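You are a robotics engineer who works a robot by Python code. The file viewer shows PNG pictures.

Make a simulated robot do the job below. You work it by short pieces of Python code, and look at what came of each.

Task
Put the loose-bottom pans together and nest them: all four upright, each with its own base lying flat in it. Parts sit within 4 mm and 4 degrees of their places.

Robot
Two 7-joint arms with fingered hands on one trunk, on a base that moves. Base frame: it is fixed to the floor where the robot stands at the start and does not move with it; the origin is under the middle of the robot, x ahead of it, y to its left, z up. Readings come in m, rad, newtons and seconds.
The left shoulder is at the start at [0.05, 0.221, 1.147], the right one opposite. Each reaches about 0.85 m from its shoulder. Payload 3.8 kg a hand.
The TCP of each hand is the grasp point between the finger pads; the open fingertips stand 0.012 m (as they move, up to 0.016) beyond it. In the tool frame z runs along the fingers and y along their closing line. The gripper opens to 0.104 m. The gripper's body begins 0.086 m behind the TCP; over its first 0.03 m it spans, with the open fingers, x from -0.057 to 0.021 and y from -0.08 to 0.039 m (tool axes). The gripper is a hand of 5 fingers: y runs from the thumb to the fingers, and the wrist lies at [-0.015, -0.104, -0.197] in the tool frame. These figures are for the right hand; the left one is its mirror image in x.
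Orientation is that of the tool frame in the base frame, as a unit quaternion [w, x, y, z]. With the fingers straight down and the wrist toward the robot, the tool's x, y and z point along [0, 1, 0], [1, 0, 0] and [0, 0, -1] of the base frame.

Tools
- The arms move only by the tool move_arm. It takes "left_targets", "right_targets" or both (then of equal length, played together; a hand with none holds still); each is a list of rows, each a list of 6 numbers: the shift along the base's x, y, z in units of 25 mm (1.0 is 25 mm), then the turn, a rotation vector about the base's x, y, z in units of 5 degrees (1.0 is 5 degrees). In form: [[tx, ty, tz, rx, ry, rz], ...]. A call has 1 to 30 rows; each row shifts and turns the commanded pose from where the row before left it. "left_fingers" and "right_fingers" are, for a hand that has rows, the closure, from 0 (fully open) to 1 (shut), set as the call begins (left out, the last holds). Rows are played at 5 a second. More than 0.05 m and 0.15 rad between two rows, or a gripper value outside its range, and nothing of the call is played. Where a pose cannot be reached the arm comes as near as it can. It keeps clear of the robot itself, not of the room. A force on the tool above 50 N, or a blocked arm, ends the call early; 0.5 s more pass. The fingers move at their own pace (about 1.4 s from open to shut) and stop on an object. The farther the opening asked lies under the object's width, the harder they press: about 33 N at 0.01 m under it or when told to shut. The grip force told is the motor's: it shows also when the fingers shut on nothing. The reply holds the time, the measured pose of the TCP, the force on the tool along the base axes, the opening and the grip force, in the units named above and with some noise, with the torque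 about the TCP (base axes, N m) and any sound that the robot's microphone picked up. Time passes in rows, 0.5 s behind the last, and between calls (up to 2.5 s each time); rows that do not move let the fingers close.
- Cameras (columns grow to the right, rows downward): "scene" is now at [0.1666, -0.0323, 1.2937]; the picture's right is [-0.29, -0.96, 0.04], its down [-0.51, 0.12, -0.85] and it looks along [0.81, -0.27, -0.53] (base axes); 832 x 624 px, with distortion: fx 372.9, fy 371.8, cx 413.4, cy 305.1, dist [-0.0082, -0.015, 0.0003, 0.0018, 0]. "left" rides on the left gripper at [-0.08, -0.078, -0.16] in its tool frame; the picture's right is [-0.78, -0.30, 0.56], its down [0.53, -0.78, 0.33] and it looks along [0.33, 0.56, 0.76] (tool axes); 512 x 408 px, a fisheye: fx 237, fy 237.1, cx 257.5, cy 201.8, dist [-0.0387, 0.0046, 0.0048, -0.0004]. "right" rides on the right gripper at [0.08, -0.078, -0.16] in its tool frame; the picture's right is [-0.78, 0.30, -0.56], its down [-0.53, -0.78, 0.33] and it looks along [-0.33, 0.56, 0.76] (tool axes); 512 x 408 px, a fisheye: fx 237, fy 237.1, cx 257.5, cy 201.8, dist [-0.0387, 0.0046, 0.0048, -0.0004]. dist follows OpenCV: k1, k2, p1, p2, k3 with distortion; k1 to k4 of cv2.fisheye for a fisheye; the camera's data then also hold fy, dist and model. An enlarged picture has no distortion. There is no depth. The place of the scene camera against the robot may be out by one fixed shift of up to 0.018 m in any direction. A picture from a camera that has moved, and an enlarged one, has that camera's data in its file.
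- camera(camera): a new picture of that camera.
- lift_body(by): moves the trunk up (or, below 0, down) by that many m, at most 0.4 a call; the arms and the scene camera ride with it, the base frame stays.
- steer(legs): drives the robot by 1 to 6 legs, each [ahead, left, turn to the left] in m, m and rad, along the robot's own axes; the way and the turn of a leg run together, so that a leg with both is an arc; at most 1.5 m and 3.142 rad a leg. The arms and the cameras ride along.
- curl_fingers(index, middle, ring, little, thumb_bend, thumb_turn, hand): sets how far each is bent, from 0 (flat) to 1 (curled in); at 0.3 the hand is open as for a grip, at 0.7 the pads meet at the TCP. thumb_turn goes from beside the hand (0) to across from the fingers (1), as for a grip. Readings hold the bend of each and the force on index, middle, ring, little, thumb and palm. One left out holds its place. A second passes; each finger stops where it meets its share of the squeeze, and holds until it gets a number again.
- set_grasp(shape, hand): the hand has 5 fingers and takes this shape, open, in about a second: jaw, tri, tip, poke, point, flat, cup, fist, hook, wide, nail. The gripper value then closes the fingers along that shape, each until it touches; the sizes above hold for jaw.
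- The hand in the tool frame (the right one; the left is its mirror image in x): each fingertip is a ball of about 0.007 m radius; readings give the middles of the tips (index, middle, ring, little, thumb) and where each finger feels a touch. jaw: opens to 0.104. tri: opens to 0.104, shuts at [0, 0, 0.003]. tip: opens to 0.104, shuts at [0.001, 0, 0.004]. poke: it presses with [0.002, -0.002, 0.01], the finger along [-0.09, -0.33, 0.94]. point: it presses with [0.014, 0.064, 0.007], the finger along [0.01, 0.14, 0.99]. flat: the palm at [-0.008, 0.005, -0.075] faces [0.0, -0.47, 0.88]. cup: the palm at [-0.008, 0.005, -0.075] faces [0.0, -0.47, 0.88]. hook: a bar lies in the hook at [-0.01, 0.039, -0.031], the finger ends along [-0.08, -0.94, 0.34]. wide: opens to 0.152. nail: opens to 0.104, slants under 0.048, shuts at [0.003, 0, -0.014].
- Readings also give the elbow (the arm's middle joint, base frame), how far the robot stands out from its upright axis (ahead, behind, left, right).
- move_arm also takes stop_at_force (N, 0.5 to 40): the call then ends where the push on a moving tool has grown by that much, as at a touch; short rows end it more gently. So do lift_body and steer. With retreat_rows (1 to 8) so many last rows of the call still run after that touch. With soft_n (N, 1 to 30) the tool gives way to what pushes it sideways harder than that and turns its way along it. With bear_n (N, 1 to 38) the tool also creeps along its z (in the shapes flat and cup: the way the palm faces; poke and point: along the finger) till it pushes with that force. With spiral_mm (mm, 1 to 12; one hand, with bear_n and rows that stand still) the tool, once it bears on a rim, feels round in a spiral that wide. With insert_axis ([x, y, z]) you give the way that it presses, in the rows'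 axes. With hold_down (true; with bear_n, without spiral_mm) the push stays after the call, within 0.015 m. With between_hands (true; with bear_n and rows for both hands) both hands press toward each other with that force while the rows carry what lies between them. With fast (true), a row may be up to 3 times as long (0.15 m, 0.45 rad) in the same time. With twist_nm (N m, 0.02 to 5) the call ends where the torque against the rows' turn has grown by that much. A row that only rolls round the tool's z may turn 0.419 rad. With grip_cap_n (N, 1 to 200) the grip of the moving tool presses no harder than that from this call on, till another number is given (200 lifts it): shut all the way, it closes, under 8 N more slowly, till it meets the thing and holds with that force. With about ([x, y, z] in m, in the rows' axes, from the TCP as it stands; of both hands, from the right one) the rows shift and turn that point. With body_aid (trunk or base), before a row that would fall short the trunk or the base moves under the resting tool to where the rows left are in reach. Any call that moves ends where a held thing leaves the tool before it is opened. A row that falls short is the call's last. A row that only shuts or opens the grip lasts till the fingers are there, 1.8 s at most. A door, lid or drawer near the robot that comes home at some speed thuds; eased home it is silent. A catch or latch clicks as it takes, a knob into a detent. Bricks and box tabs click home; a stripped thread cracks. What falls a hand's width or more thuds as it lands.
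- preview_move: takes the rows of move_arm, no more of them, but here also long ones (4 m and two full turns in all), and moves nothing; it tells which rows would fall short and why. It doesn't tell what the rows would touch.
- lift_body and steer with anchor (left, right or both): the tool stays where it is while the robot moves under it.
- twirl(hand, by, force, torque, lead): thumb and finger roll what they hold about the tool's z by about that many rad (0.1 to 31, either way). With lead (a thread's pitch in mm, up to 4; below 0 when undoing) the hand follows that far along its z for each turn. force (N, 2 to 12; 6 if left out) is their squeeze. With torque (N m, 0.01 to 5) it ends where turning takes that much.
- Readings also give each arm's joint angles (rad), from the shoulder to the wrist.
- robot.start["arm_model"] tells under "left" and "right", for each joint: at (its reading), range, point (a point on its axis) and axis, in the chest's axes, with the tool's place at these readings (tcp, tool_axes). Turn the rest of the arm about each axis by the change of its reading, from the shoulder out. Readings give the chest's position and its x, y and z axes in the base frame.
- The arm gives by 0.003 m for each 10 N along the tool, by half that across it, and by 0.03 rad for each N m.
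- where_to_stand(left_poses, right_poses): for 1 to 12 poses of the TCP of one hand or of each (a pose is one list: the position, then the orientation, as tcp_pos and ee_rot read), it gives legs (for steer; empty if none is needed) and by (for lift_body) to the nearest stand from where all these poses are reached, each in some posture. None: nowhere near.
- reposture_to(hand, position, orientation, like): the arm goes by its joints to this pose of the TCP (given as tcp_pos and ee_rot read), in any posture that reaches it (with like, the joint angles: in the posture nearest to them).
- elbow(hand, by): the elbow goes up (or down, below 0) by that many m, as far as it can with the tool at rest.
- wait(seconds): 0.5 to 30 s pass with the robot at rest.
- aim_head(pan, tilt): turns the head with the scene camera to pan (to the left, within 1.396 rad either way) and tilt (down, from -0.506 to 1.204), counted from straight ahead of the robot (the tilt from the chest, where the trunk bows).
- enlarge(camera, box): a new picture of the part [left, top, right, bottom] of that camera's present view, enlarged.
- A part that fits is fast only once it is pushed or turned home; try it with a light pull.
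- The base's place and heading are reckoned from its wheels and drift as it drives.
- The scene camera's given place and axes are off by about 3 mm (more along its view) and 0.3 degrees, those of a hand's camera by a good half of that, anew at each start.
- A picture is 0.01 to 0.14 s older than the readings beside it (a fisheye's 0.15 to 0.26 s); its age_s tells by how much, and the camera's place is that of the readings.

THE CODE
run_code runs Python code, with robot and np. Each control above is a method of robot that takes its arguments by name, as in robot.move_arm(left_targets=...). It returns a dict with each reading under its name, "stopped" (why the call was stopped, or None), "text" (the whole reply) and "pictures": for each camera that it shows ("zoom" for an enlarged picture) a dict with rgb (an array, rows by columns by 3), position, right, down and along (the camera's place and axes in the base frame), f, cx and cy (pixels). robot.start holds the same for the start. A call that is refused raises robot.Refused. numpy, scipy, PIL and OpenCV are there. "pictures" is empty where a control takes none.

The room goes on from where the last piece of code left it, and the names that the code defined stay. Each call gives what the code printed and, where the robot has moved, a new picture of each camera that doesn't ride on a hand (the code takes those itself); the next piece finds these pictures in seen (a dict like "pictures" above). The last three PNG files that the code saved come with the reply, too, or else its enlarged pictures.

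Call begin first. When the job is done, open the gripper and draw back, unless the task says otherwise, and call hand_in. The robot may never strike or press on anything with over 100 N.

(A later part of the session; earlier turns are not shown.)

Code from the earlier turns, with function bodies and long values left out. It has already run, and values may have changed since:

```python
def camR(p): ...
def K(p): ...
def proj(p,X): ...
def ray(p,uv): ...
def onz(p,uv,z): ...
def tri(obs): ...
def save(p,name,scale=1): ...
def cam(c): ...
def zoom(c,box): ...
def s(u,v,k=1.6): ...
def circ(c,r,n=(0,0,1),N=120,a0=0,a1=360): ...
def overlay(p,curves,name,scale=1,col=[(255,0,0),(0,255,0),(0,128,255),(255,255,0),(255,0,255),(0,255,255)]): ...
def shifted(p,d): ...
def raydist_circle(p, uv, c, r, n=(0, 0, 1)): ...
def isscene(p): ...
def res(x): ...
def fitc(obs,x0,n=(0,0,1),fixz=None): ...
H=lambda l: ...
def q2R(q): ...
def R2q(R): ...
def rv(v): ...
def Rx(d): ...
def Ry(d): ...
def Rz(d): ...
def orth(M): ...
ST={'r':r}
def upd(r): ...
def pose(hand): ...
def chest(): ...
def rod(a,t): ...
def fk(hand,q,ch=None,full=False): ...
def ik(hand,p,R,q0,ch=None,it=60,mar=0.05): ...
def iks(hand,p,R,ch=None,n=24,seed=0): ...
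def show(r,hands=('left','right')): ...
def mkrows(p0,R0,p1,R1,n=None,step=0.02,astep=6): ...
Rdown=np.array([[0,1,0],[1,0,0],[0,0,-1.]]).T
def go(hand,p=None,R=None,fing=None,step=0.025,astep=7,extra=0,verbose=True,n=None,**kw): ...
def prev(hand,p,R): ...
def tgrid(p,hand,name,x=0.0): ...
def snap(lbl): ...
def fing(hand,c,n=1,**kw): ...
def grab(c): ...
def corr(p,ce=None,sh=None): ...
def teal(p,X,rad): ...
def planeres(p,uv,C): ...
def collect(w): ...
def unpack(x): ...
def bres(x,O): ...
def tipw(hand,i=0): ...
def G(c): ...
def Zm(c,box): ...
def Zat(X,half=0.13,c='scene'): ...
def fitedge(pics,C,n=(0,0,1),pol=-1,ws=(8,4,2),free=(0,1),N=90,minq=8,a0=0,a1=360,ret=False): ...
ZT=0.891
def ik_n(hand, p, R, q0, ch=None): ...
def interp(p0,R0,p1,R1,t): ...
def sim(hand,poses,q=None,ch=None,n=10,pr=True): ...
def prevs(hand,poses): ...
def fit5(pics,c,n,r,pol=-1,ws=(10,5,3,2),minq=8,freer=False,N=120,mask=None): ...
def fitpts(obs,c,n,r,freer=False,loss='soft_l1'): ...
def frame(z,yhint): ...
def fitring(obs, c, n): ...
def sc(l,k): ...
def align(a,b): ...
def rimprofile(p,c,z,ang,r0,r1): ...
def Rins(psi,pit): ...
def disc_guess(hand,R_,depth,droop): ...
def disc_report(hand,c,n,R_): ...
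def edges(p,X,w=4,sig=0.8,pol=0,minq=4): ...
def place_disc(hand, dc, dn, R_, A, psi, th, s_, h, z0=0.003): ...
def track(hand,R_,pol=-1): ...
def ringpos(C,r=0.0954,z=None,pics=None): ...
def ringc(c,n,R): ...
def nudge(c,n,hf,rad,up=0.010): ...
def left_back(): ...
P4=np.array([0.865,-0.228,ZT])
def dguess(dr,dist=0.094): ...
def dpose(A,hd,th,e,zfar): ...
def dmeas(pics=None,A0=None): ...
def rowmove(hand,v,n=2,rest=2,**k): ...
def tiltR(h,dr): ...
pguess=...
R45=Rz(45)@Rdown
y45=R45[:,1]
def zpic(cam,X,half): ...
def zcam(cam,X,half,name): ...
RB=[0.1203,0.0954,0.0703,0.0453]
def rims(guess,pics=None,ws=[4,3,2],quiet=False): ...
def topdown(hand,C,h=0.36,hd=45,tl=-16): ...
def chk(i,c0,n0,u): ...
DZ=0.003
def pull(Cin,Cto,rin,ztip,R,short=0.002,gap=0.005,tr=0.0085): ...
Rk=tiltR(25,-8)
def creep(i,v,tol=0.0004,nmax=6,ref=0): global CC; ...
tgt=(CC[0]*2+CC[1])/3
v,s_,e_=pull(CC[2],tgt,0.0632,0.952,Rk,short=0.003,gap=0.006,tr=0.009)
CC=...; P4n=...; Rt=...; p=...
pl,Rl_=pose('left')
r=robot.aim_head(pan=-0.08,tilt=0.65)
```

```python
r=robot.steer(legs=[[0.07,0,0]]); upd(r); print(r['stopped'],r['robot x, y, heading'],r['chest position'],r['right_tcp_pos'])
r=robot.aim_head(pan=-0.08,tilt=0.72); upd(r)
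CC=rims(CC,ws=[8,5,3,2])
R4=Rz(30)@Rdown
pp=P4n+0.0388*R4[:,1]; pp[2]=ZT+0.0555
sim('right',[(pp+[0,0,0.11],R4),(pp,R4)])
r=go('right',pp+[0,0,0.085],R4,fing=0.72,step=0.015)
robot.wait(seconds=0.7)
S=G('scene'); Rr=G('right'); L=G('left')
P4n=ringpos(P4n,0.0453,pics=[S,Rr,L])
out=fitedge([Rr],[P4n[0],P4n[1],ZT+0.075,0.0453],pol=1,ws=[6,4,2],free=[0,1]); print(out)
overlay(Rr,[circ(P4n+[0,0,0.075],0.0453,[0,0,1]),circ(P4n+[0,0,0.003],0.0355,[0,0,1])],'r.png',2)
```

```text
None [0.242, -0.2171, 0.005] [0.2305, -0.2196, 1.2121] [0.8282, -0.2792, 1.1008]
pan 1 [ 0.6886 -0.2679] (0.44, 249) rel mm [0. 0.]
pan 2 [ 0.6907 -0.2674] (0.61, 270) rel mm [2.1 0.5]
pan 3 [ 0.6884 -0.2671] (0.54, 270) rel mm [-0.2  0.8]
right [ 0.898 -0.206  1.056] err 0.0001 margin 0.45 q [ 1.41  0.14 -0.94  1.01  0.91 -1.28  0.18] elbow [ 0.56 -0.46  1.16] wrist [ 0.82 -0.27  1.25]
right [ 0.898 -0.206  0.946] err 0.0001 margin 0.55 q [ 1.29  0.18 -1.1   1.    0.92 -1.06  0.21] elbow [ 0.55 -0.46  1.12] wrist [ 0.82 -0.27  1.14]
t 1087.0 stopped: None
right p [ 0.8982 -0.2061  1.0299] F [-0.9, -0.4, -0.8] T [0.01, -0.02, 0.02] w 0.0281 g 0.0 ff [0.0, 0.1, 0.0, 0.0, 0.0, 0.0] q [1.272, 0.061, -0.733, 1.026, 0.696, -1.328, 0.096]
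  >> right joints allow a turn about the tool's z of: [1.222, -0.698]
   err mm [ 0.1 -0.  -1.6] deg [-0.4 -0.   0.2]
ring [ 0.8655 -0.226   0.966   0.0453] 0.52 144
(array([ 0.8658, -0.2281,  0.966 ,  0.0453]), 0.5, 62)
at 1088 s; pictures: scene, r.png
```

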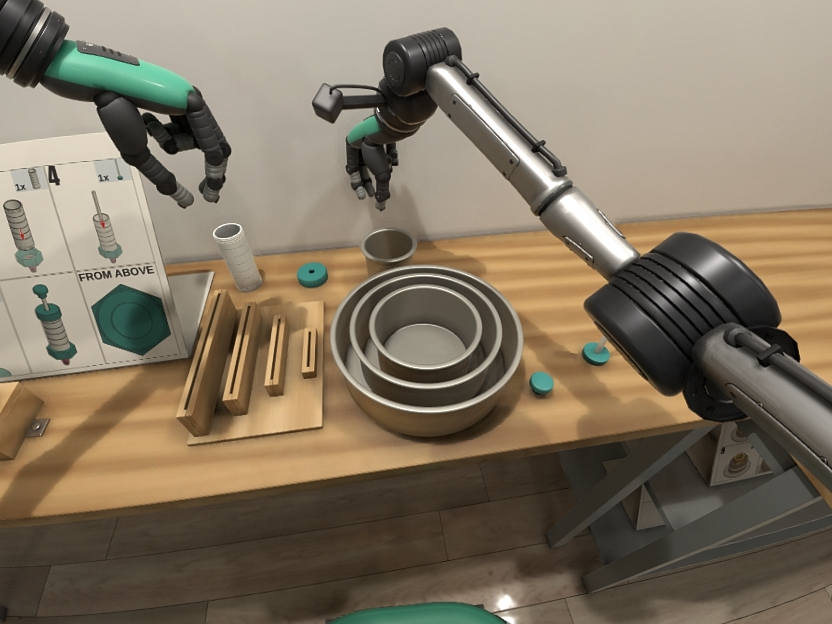

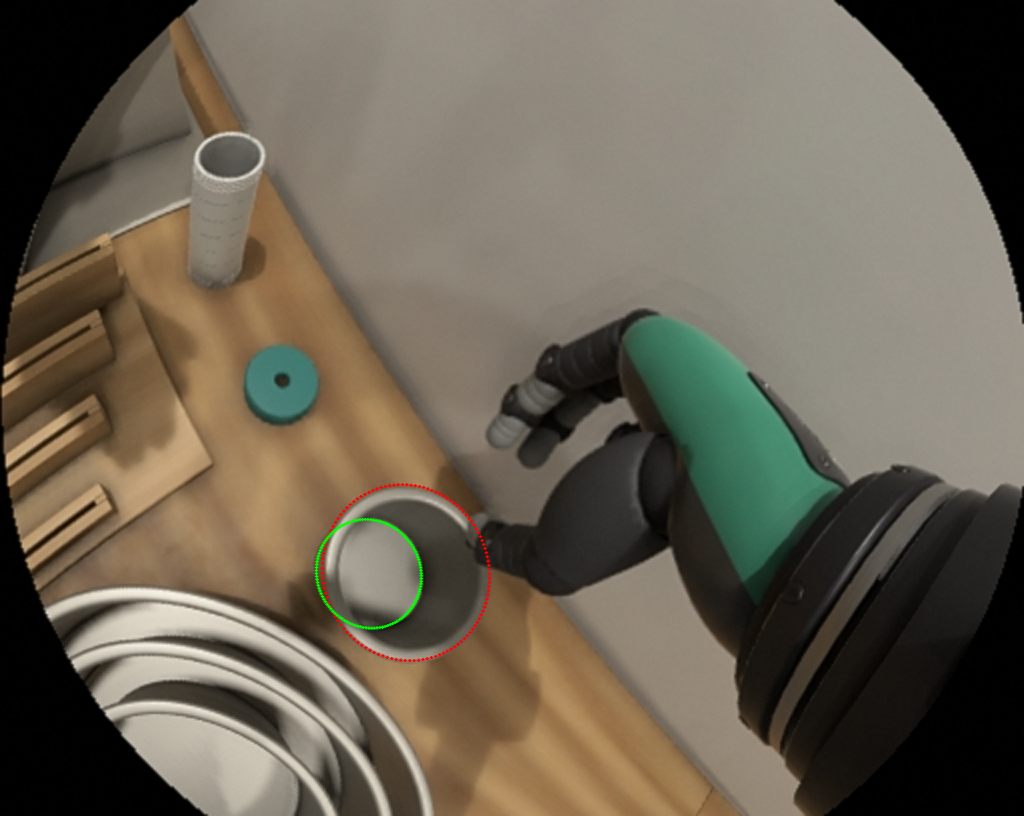

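```python
print(ST['r']['right_elbow'])
P4b=np.array([0.8657,-0.2273,ZT])
pp=P4b+0.0388*R4[:,1]; pp[2]=ZT+0.0565
r=go('right',pp+[0,0,0.04],R4,step=0.01)
r=go('right',pp,R4,step=0.004,stop_at_force=3); print(r['right_elbow'])
if r['stopped'] is None:
    r=fing('right',1.0,6); show(r,['right'])
    r=go('right',pp+[0,0,0.04],R4,step=0.004)
    r=robot.wait(seconds=1.0); upd(r); show(r,['right']); print(r.get('right_touch'))
    S=G('scene'); Rr=G('right'); L=G('left')
    for dr in (0,5,10):
        c0,n0=pguess(0.0388,0.0185,dr,0)
        out=fit5([S,Rr,L],c0,n0,0.0453,1,[10,6,3,2]); print(dr,out,np.degrees(np.arccos(out[1][2])))
    overlay(Rr,[circ(out[0],0.0453,out[1]),circ(out[0]-0.072*out[1],0.0355,out[1])],'r.png',2)
```

```text
[0.5495, -0.437, 1.122]
t 1089.1 stopped: None
right p [ 0.8996 -0.2071  0.9881] F [0.8, -0.6, -0.2] T [0.05, 0.0, 0.03] w 0.0287 g 0.1 ff [0.1, 0.1, 0.0, 0.0, 0.0, 0.1] q [1.199, 0.073, -0.744, 1.026, 0.679, -1.251, 0.086]
  >> right joints allow a turn about the tool's z of: [1.222, -0.698]
   err mm [0.3 0.8 0.6] deg [ 0.1 -0.2 -0. ]
t 1091.8 stopped: None
right p [ 0.8981 -0.2085  0.9476] F [0.0, -0.6, 0.3] T [0.02, 0.01, -0.02] w 0.0287 g 0.0 ff [0.1, 0.0, 0.0, 0.0, 0.0, 0.0] q [1.141, 0.07, -0.754, 0.993, 0.663, -1.182, 0.068]
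  >> right joints allow a turn about the tool's z of: [1.222, -0.524]
   err mm [-1.2 -0.6  0.1] deg [0.3 0.2 0.1]
[0.539, -0.4397, 1.086]
t 1094.2 stopped: None
right p [ 0.8985 -0.2084  0.948 ] F [0.2, 0.4, -0.2] T [0.04, 0.0, -0.06] w 0.0003 g 33.1 ff [16.5, 14.4, 0.0, 0.1, 30.7, 0.0] q [1.143, 0.07, -0.752, 0.993, 0.663, -1.18, 0.066]
  >> right joints allow a turn about the tool's z of: [1.222, -0.524]
t 1096.7 stopped: None
right p [ 0.8999 -0.2093  0.9875] F [0.0, 0.4, -0.7] T [0.01, -0.06, 0.0] w 0.0003 g 32.8 ff [16.8, 14.7, 0.0, 0.0, 30.7, 0.1] q [1.203, 0.063, -0.737, 1.011, 0.667, -1.258, 0.087]
  >> right joints allow a turn about the tool's z of: [1.222, -0.698]
   err mm [ 0.6 -1.4  0. ] deg [-0.3  0.4 -0.4]
t 1097.7 stopped: None
right p [ 0.9002 -0.209   0.9877] F [0.3, -0.2, -0.5] T [0.04, -0.03, -0.03] w 0.0003 g 33.1 ff [16.5, 13.8, 0.0, 0.0, 29.8, 0.0] q [1.204, 0.061, -0.737, 1.007, 0.667, -1.258, 0.087]
[[0.0076, -0.001, 0.0037], [-0.0084, -0.0009, 0.0027], None, None, [-0.0002, -0.002, 0.0022]]
0 (array([ 0.8669, -0.2272,  1.0061]), array([-0.0423,  0.0856,  0.9954]), 0.0453, 0.38, 202) 5.477699707683961
5 (array([ 0.8669, -0.2272,  1.0062]), array([-0.0414,  0.0827,  0.9957]), 0.0453, 0.37, 203) 5.307829096288818
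10 (array([ 0.8669, -0.2272,  1.0062]), array([-0.0434,  0.0865,  0.9953]), 0.0453, 0.4, 203) 5.554213748881388
at 1098 s; pictures: scene, r.png
```

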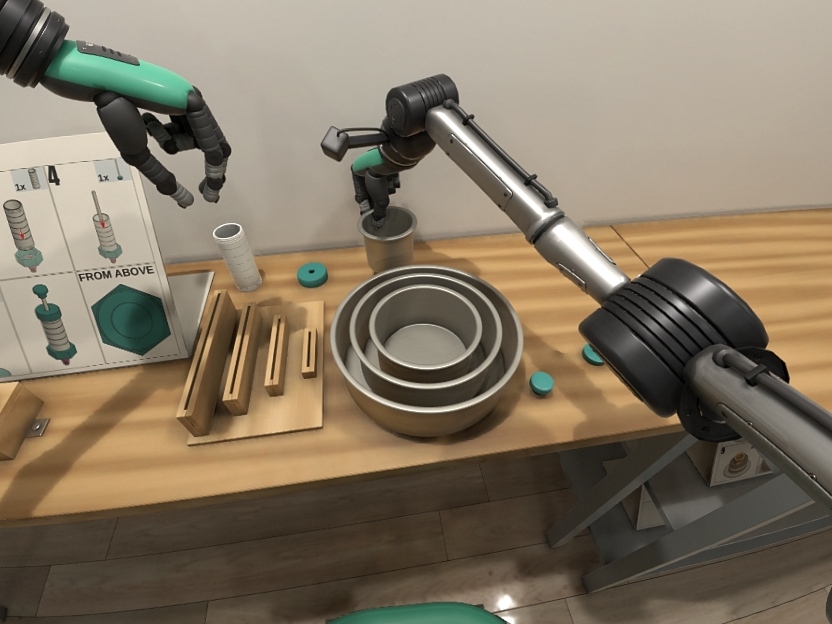

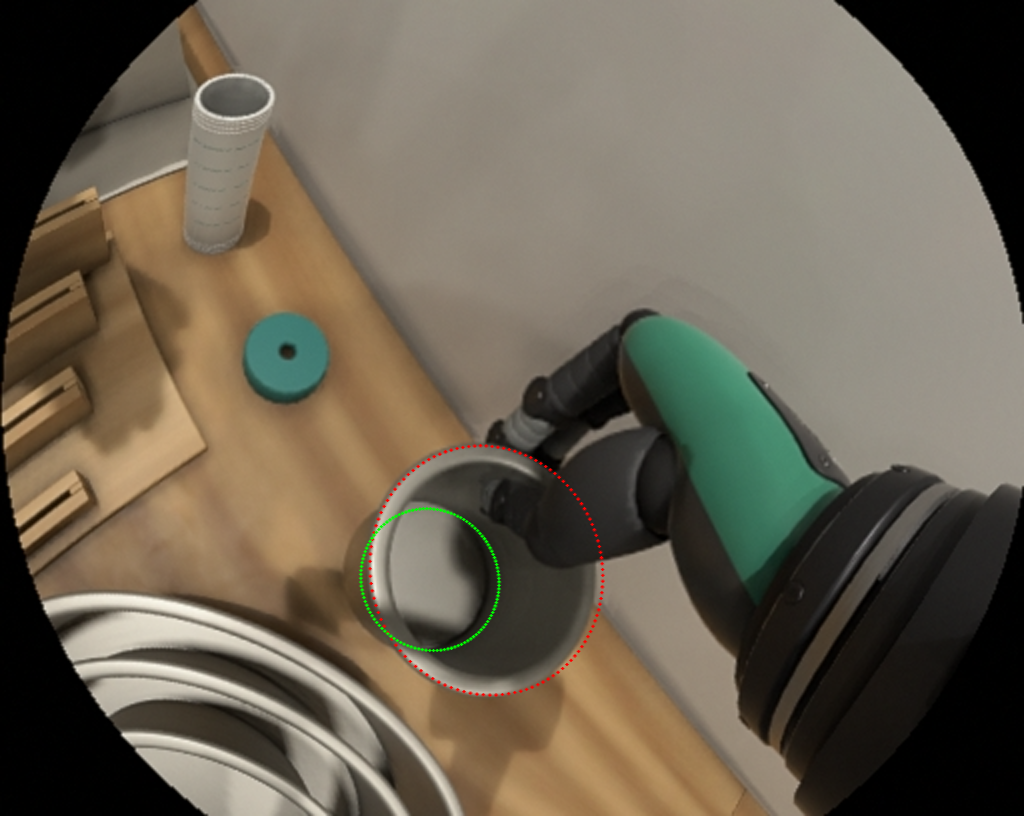

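```python
r=go('right',np.array([0.89,-0.21,1.07]),R4,step=0.012)
r=go('right',np.array([0.76,-0.24,1.07]),R45,step=0.015)
r=robot.lift_body(by=0.12); upd(r); print(r['stopped'],r['right_tcp_pos'],r['left_tcp_pos'])
r=robot.aim_head(pan=-0.1,tilt=0.85); upd(r)
r=go('left',np.array([0.68,-0.06,1.14]),Rins(-60,88),step=0.02)
pa=CC[2]+0.030*y45
r=go('right',np.array([pa[0],pa[1],1.055]),R45,step=0.012)
robot.wait(seconds=0.7)
S=G('scene'); Rr=G('right'); L=G('left')
c0,n0=pguess(0.0388,0.0185,1,0)
out=fit5([S,Rr,L],c0,n0,0.0453,1,[6,4,2]); print(out,np.degrees(np.arccos(out[1][2])))
p,Rt=pose('right')
c,n=out[:2]; hc=Rt.T@(c-p); hn=Rt.T@n; print(hc,hn)
CC=rims(CC,pics=[S,Rr,L])
cv=[circ(c,0.0453,n),circ(c-0.072*n,0.0355,n),circ(c-0.075*n,0.0375,n)]
overlay(Rr,cv[:2],'r.png',2); overlay(L,[cv[0],cv[2]],'l.png',2); overlay(Zat(c-[0,0,0.04],0.12),[cv[0],cv[2]],'z.png',1.2)
```

```text
t 1099.5 stopped: None
right p [ 0.8891 -0.2081  1.0709] F [-0.3, 0.0, -0.7] T [0.0, -0.03, -0.02] w 0.0003 g 32.4 ff [16.6, 13.9, 0.0, 0.0, 29.9, 0.0] q [1.307, 0.065, -0.689, 1.08, 0.698, -1.417, 0.105]
  >> right joints allow a turn about the tool's z of: [1.396, -0.698]
   err mm [-0.9  1.9  0.9] deg [-0.  -0.3  0.4]
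t 1101.8 stopped: None
right p [ 0.7598 -0.2401  1.0698] F [-0.5, -0.6, -0.2] T [0.05, -0.02, 0.0] w 0.0003 g 33.1 ff [16.4, 14.1, 0.0, 0.0, 29.8, 0.1] q [1.087, 0.379, -0.686, 1.749, 0.946, -1.581, 0.141]
  >> right joints allow a turn about the tool's z of: [2.793, -1.745]
   err mm [-0.2 -0.1 -0.2] deg [ 0.3  0.  -0.4]
None [0.7619, -0.2404, 1.1876] [0.7297, -0.0379, 1.2583]
t 1106.7 stopped: None
left p [ 0.6807 -0.0579  1.1409] F [-0.2, -0.6, 0.0] T [-0.02, 0.0, 0.02] w 0.0058 g 0.1 ff [0.0, 0.1, 0.0, 0.0, 0.0, 0.0] q [0.637, 0.794, -0.401, 1.981, 1.325, -1.47, -0.323]
  >> left joints allow a turn about the tool's z of: [2.793, -2.967]
   err mm [0.7 2.1 0.9] deg [0.1 0.1 0. ]
t 1109.7 stopped: None
right p [ 0.7092 -0.2469  1.0569] F [-0.4, -0.4, -1.3] T [0.03, -0.02, -0.04] w 0.0003 g 33.0 ff [17.2, 14.3, 0.0, 0.0, 29.8, 0.0] q [0.679, 0.475, -0.733, 1.864, 0.785, -1.358, 0.093]
  >> right joints allow a turn about the tool's z of: [1.396, -2.967]
   err mm [-0.4 -1.   1.9] deg [-0.1  0.1 -0. ]
(array([ 0.6854, -0.276 ,  1.0749]), array([-0.0794,  0.0487,  0.9957]), 0.0453, 0.4, 217) 5.343562724340406
[-0.0038 -0.0375 -0.0179] [ 0.0916 -0.0244 -0.9955]
pan 1 [ 0.6879 -0.2685] (0.43, 188) rel mm [0. 0.]
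pan 2 [ 0.6904 -0.2682] (0.72, 209) rel mm [2.5 0.2]
pan 3 [ 0.6883 -0.2676] (0.55, 203) rel mm [0.4 0.8]
at 1110 s; pictures: scene, r.png, l.png, z.png
```

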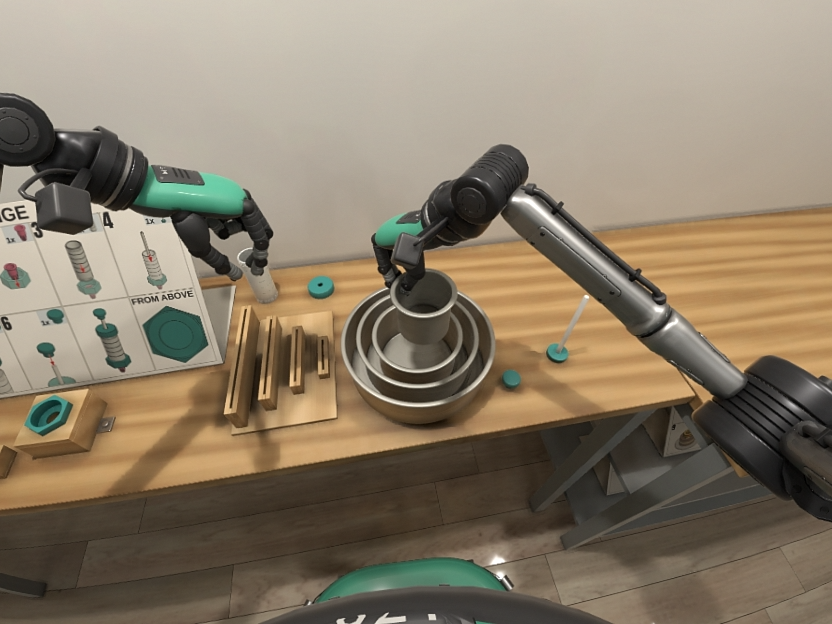

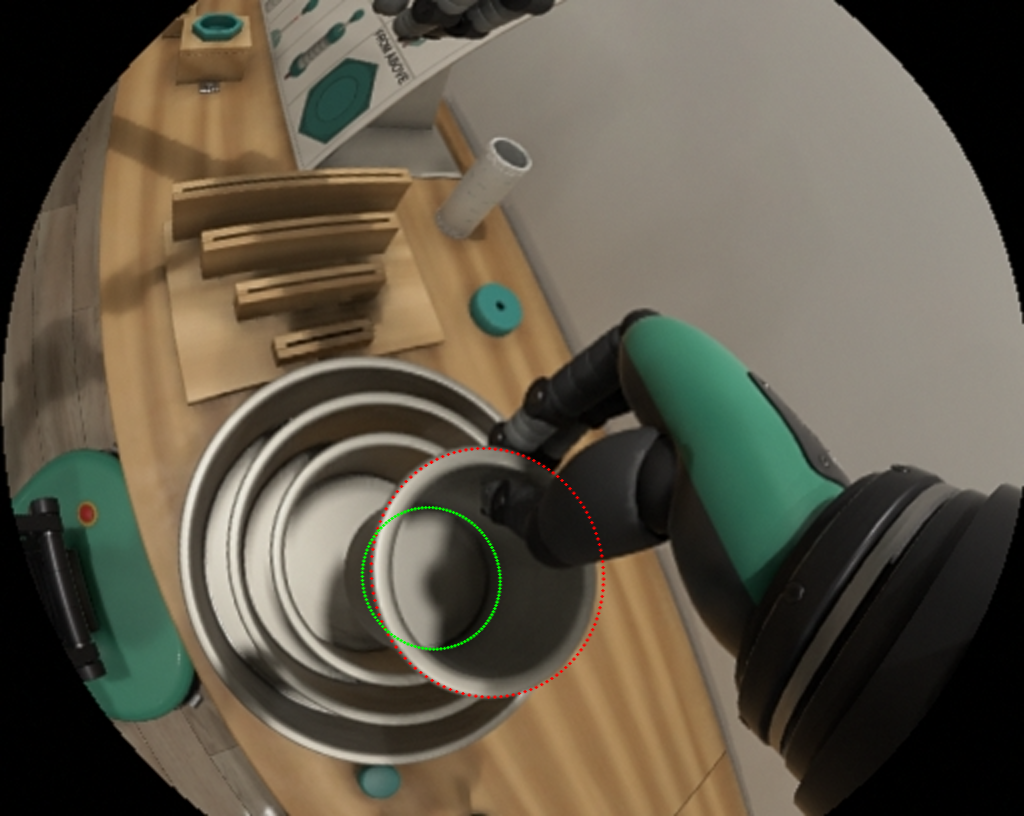

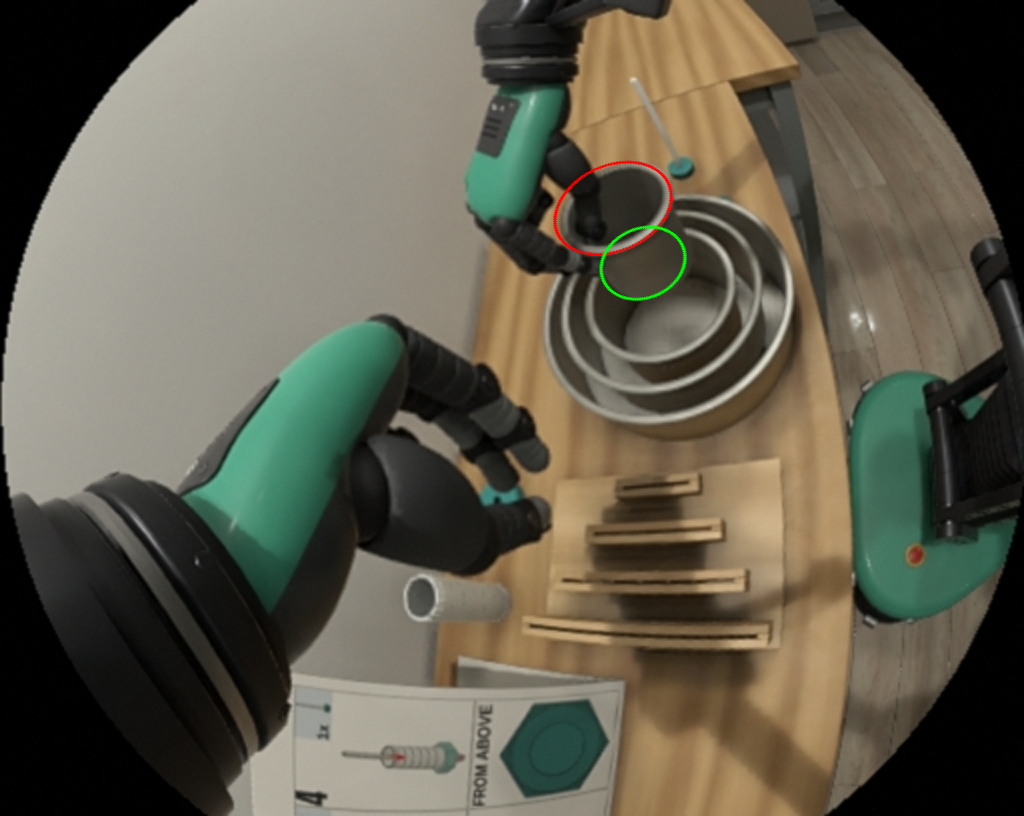

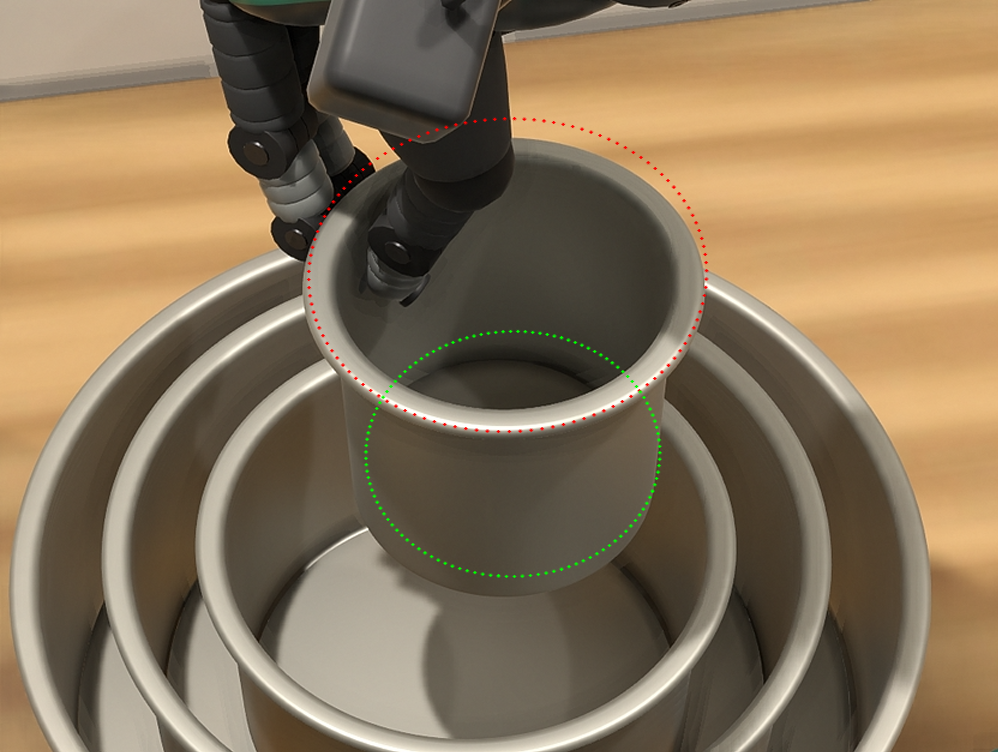

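```python
pa=CC[2]+0.0295*y45
r=go('right',np.array([pa[0],pa[1],0.99]),R45,step=0.005,stop_at_force=3)
if r['stopped'] is None:
    r=go('right',np.array([pa[0],pa[1],0.962]),R45,step=0.002,stop_at_force=3)
    for i in range(8):
        r=rowmove('right',[0,0,-0.001],n=1,rest=3)
        print(r['right_tcp_pos'],r['right_ft_force'],r['right_finger forces'])
        if r['right_ft_force'][2]>0.7: break
    print(r.get('right_touch'))
CC=rims(CC[:3]+[CC[2]-0.009*y45],ws=[5,3,2])
zcam('left',CC[1]+0.03*y45+[0,0,0.06],45,'z.png'); zcam('scene',CC[0]+[0,0,0.06],85,'z2.png');
```

```text
t 1113.7 stopped: None
right p [ 0.7097 -0.2453  0.99  ] F [0.1, 0.0, -1.8] T [0.05, 0.01, 0.02] w 0.0003 g 32.9 ff [17.3, 14.2, 0.0, 0.0, 29.8, 0.0] q [0.581, 0.476, -0.778, 1.784, 0.716, -1.203, 0.052]
  >> right joints allow a turn about the tool's z of: [1.745, -2.793]
   err mm [0.5 1.5 0. ] deg [-0.2  0.2 -0.4]
t 1117.2 stopped: None
right p [ 0.711  -0.2488  0.9607] F [-0.6, -0.5, -0.6] T [0.05, 0.0, -0.05] w 0.0003 g 33.3 ff [16.1, 12.3, 0.1, 0.0, 28.0, 0.0] q [0.548, 0.475, -0.794, 1.737, 0.703, -1.133, 0.017]
  >> right joints allow a turn about the tool's z of: [1.92, -2.269]
   err mm [ 1.8 -2.  -1.3] deg [0.1 0.2 0.1]
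[0.7097, -0.2482, 0.9604] [0.2, -0.5, 0.5] [16.1, 12.2, 0.0, 0.0, 28.0, 0.1]
[0.7094, -0.2483, 0.9577] [0.5, 0.1, -0.9] [16.2, 12.2, 0.0, 0.1, 28.0, 0.1]
[0.7116, -0.2471, 0.9588] [-0.1, -0.1, 0.1] [16.2, 13.1, 0.0, 0.0, 28.4, 0.0]
[0.7117, -0.247, 0.9587] [-0.6, -0.3, 3.1] [16.3, 13.8, 0.0, 0.0, 28.8, 0.0]
[[0.0074, -0.0012, 0.0026], [-0.0083, -0.0017, 0.0031], None, None, [-0.0002, -0.0027, 0.0022]]
pan 1 [ 0.688  -0.2684] (0.46, 187) rel mm [0. 0.]
pan 2 [ 0.6903 -0.2682] (0.46, 213) rel mm [2.4 0.3]
pan 3 [ 0.6886 -0.2678] (0.55, 211) rel mm [0.6 0.7]
pan 4 [ 0.6851 -0.2783] (0.41, 234) rel mm [-2.9 -9.9]
at 1121 s; pictures: scene, z.png, z2.png
```

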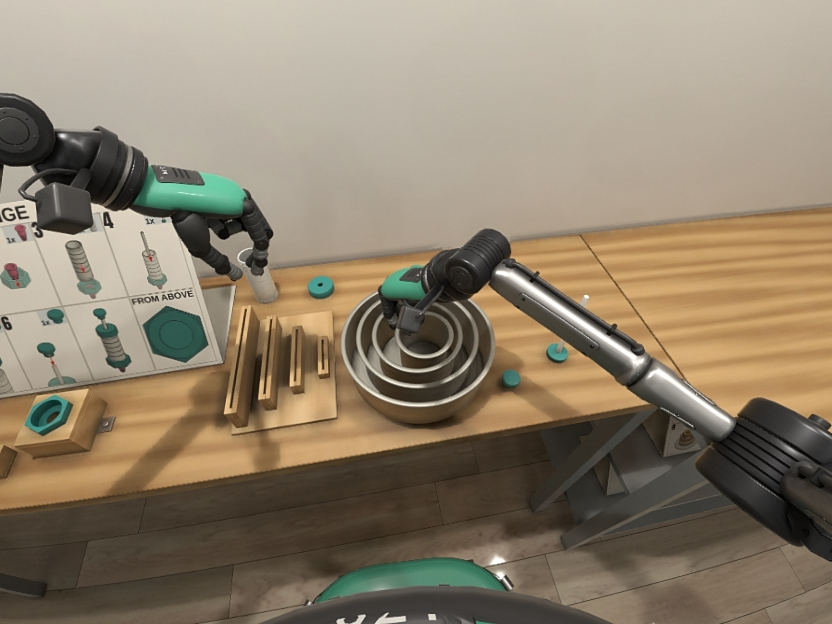

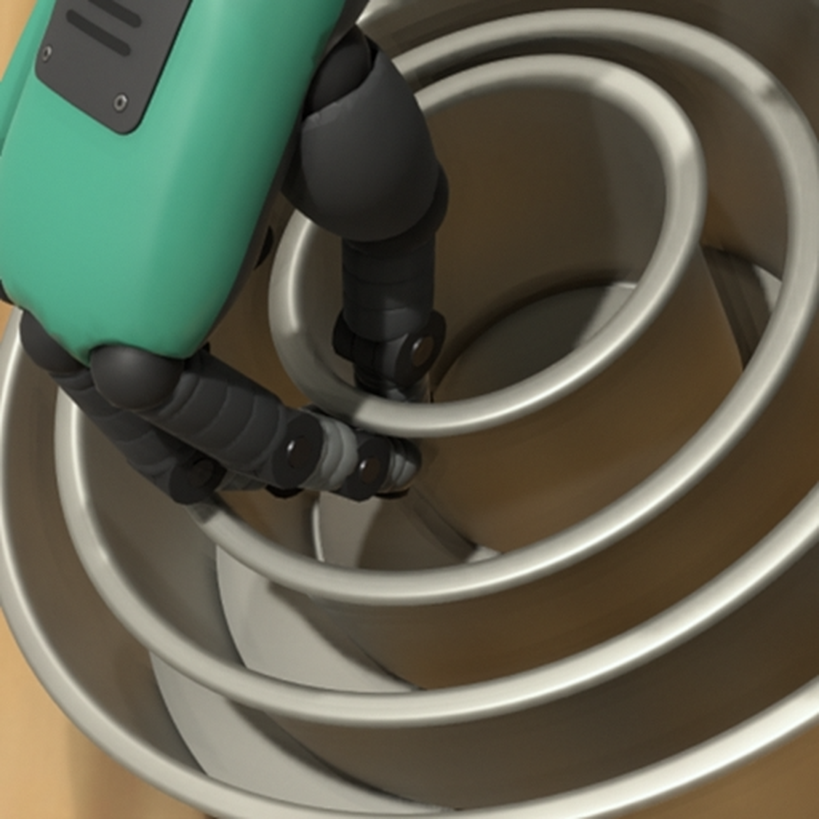

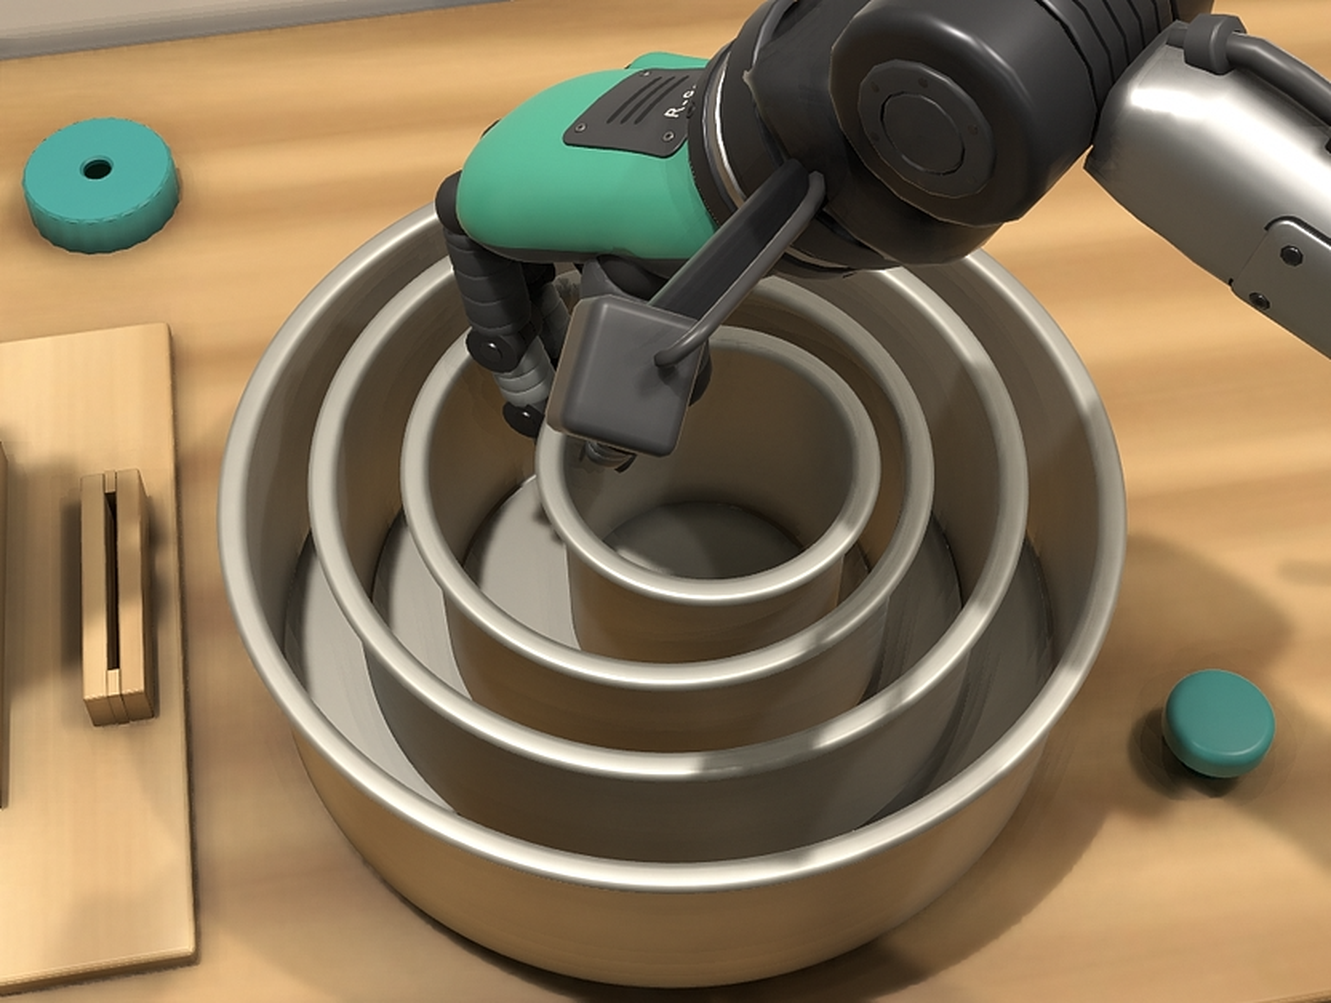

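```python
r=rowmove('right',[0,0,0.0007],n=1,rest=1)
r=robot.curl_fingers(thumb_bend=0.55,hand='right'); upd(r); show(r,['right'])
p,Rt=pose('right')
r=go('right',p+0.006*y45+[0,0,0.009],Rt,step=0.002,stop_at_force=3)
if r['stopped'] is None:
    r=go('right',p+0.007*y45+[0,0,0.04],Rt,step=0.004,stop_at_force=3)
    p_,R_=topdown('right',CC[0])
    r=go('right',p_,R_,step=0.015)
r=robot.set_grasp(shape='point',hand='right'); upd(r)
r=robot.wait(seconds=1.0); upd(r); tipR=np.array(r['right_fingertips'][0]); print(r['right_fingertips'])
DZ=0.0032
CC=rims(CC,ws=[5,3,2]); Rr=G('right'); CT=rims(CC,pics=[Rr])
overlay(Rr,[circ(CC[i]+[0,0,0.075+DZ*i],RB[i],[0,0,1]) for i in range(4)],'r.png',2)
```

```text
t 1122.9 stopped: None
right p [ 0.7096 -0.2479  0.9571] F [0.0, -0.2, 0.0] T [-0.01, 0.0, -0.03] w 0.0154 g 0.3 ff [0.1, 0.6, 0.0, 0.0, 0.0, 0.1] q [0.543, 0.475, -0.796, 1.733, 0.7, -1.127, 0.017]
t 1124.5 stopped: None
right p [ 0.7147 -0.2442  0.9659] F [-0.3, 0.1, 0.2] T [-0.05, 0.0, -0.01] w 0.0154 g 0.0 ff [0.0, 0.2, 0.0, 0.1, 0.1, 0.0] q [0.565, 0.461, -0.794, 1.728, 0.705, -1.147, 0.021]
  >> right joints allow a turn about the tool's z of: [1.92, -2.094]
   err mm [ 0.9 -0.5 -0.2] deg [0. 0. 0.]
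t 1126.6 stopped: None
right p [ 0.7144 -0.243   0.9982] F [0.9, 0.5, 0.5] T [-0.01, 0.02, 0.0] w 0.016 g 0.0 ff [0.0, 0.0, 0.0, 0.1, 0.0, 0.0] q [0.604, 0.461, -0.777, 1.772, 0.726, -1.222, 0.045]
  >> right joints allow a turn about the tool's z of: [1.745, -2.443]
   err mm [-0.1 -0.   1.1] deg [0. 0. 0.]
t 1128.7 stopped: None
right p [ 0.7683 -0.3034  1.0758] F [0.6, -0.3, -0.2] T [0.01, 0.02, 0.02] w 0.016 g 0.0 ff [0.0, 0.0, 0.0, 0.0, 0.0, 0.0] q [0.956, 0.374, -0.75, 1.447, 0.908, -1.595, -0.089]
  >> right joints allow a turn about the tool's z of: [2.443, -1.222]
   err mm [ 1.9 -0.2  0.1] deg [ 0.1  0.1 -0. ]
[[0.0138, 0.0625, 0.0007], [-0.0106, -0.0073, -0.0575], [-0.0249, -0.0102, -0.0626], [-0.0374, -0.0104, -0.067], [0.0176, 0.0309, -0.0283]]
pan 1 [ 0.6879 -0.2681] (0.44, 243) rel mm [0. 0.]
pan 2 [ 0.6902 -0.2676] (0.45, 270) rel mm [2.4 0.6]
pan 3 [ 0.6878 -0.2671] (0.44, 270) rel mm [-0.1  1.1]
pan 4 [ 0.6816 -0.2803] (0.45, 264) rel mm [ -6.2 -12.1]
pan 1 [ 0.6875 -0.2674] (0.32, 87) rel mm [0. 0.]
pan 2 [ 0.6901 -0.2669] (0.29, 90) rel mm [2.5 0.5]
pan 3 [ 0.6876 -0.2666] (0.29, 90) rel mm [0.  0.8]
pan 4 [ 0.6812 -0.2795] (0.56, 89) rel mm [ -6.3 -12.1]
at 1132 s; pictures: scene, r.png
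```

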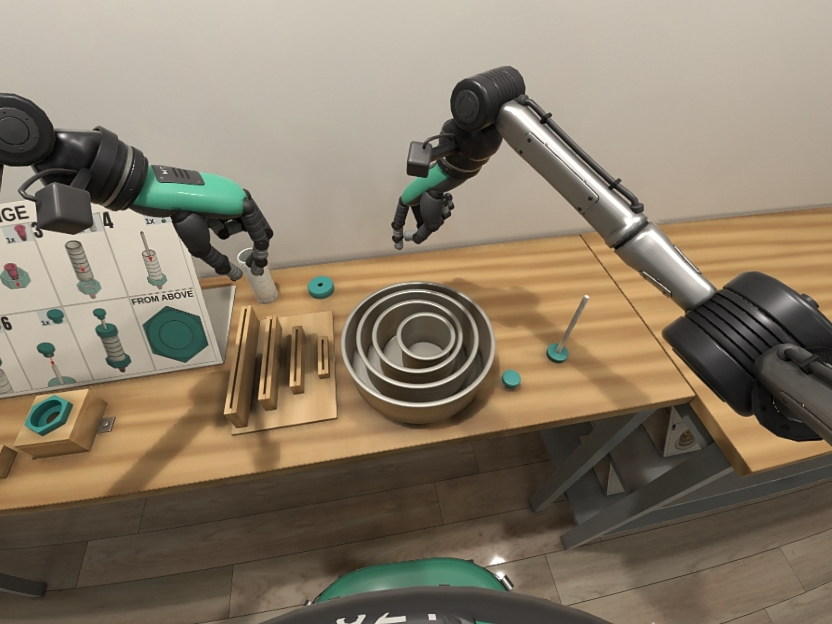

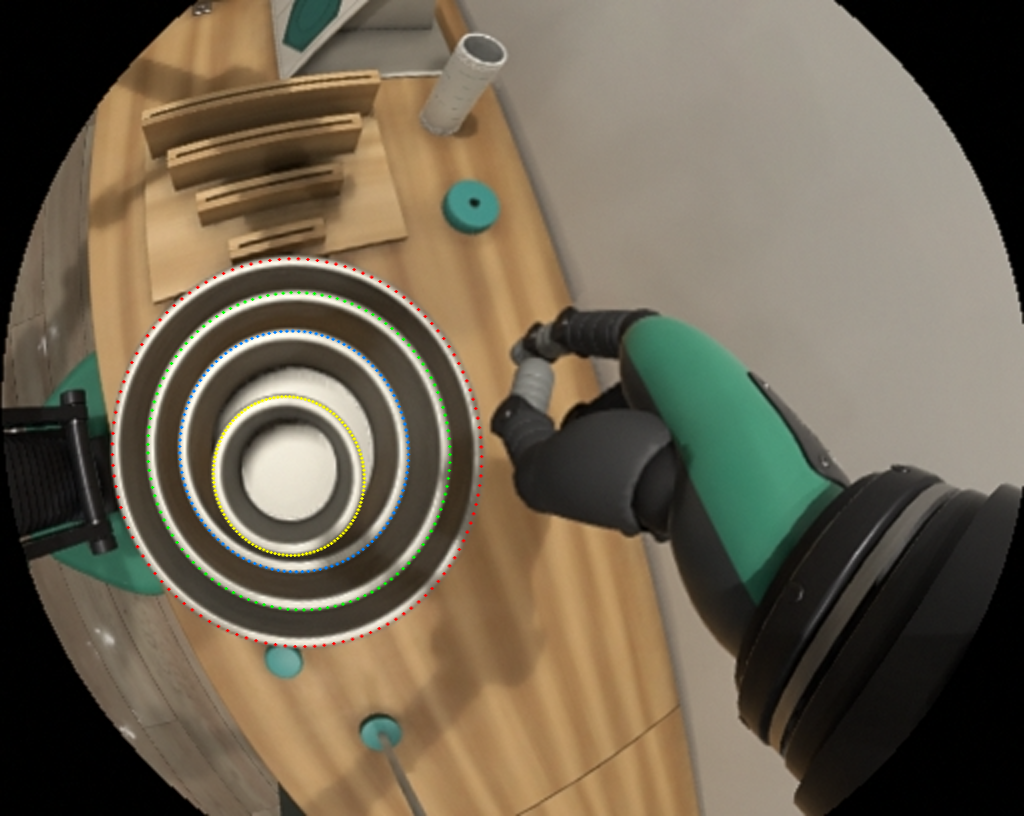

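```python
v=(CC[0]-CC[1]); v/=np.linalg.norm(v); print(v)
Rk=tiltR(20,-10)
s=CC[1]-v*(0.0954+0.007+0.0025); s[2]=0.9700
s_=s-Rk@tipR
r=go('right',s_+[0,0,0.035],Rk,step=0.012)
r=go('right',s_+[0,0,0.012],Rk,step=0.004)
r=go('right',s_,Rk,step=0.002,stop_at_force=2.5)
print(tipw('right',0),s,r.get('right_touch'))
CC=rims(CC)
zcam('left',s,30,'z.png')
if r['stopped'] is None:
    creep(1,v,tol=0.0005,nmax=7)
    zcam('left',s,30,'z2.png')
```

```text
[-0.9716 -0.2367  0.    ]
t 1133.3 stopped: None
right p [ 0.7379 -0.2753  1.0159] F [0.8, -1.6, -0.4] T [0.02, 0.01, -0.02] w 0.0 g 0.1 ff [0.0, 0.0, 0.1, 0.1, 0.0, 0.0] q [0.724, 0.401, -0.784, 1.688, 0.585, -1.484, 0.45]
  >> right joints allow a turn about the tool's z of: [1.047, -1.92]
   err mm [-1.3  1.4 -0.6] deg [ 0.2 -0.2  0.2]
t 1134.8 stopped: None
right p [ 0.7391 -0.2775  0.994 ] F [0.0, 0.4, 0.2] T [0.01, -0.02, 0.0] w 0.0 g 0.1 ff [0.0, 0.0, 0.0, 0.0, 0.0, 0.0] q [0.7, 0.398, -0.801, 1.655, 0.557, -1.442, 0.449]
  >> right joints allow a turn about the tool's z of: [1.222, -1.745]
   err mm [-0.1 -0.8  0.5] deg [-0.1 -0.1 -0. ]
t 1136.6 stopped: None
right p [ 0.7397 -0.2766  0.9821] F [-0.6, 0.6, 0.9] T [0.0, -0.01, 0.0] w 0.0 g 0.1 ff [0.1, 0.0, 0.0, 0.0, 0.0, 0.0] q [0.684, 0.394, -0.808, 1.635, 0.543, -1.41, 0.447]
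  >> right joints allow a turn about the tool's z of: [1.396, -1.745]
   err mm [0.5 0.1 0.6] deg [-0.3 -0.1 -0.2]
[ 0.7928 -0.2429  0.9705] [ 0.7922 -0.2427  0.97  ] None
pan 1 [ 0.688  -0.2684] (0.43, 195) rel mm [0. 0.]
pan 2 [ 0.6903 -0.2682] (0.45, 245) rel mm [2.3 0.2]
pan 3 [ 0.6881 -0.2678] (0.41, 259) rel mm [0.1 0.6]
pan 4 [ 0.6817 -0.2808] (0.41, 253) rel mm [ -6.3 -12.4]
[ 0.7371 -0.2771  0.981 ] 0.1 [array([2.3, 0.2]), array([-0. ,  0.6]), array([ -6.5, -12.2])] [ 0.688  -0.2684]
[ 0.7357 -0.2767  0.9801] 0.0 [array([2.5, 0.1]), array([0.3, 0.4]), array([ -6.1, -12.4])] [ 0.688  -0.2684]
[ 0.7337 -0.2775  0.9809] 0.3 [array([2.2, 0.2]), array([-0.2,  0.2]), array([ -6.6, -12.6])] [ 0.6878 -0.2686]
[ 0.7339 -0.2795  0.9811] 1.2 [array([2.3, 0.3]), array([0. , 0.6]), array([ -6.4, -11.9])] [ 0.688  -0.2685]
[ 0.7323 -0.2781  0.9816] 1.9 [array([ 1.8, -0.2]), array([-0.4, -0.1]), array([ -6.9, -12.4])] [ 0.6878 -0.2685]
[ 0.7321 -0.2786  0.9805] 1.9 [array([ 0.3, -0.8]), array([-1.4, -0.4]), array([ -7.9, -13.1])] [ 0.6874 -0.2687]
at 1145 s; pictures: scene, z.png, z2.png
```

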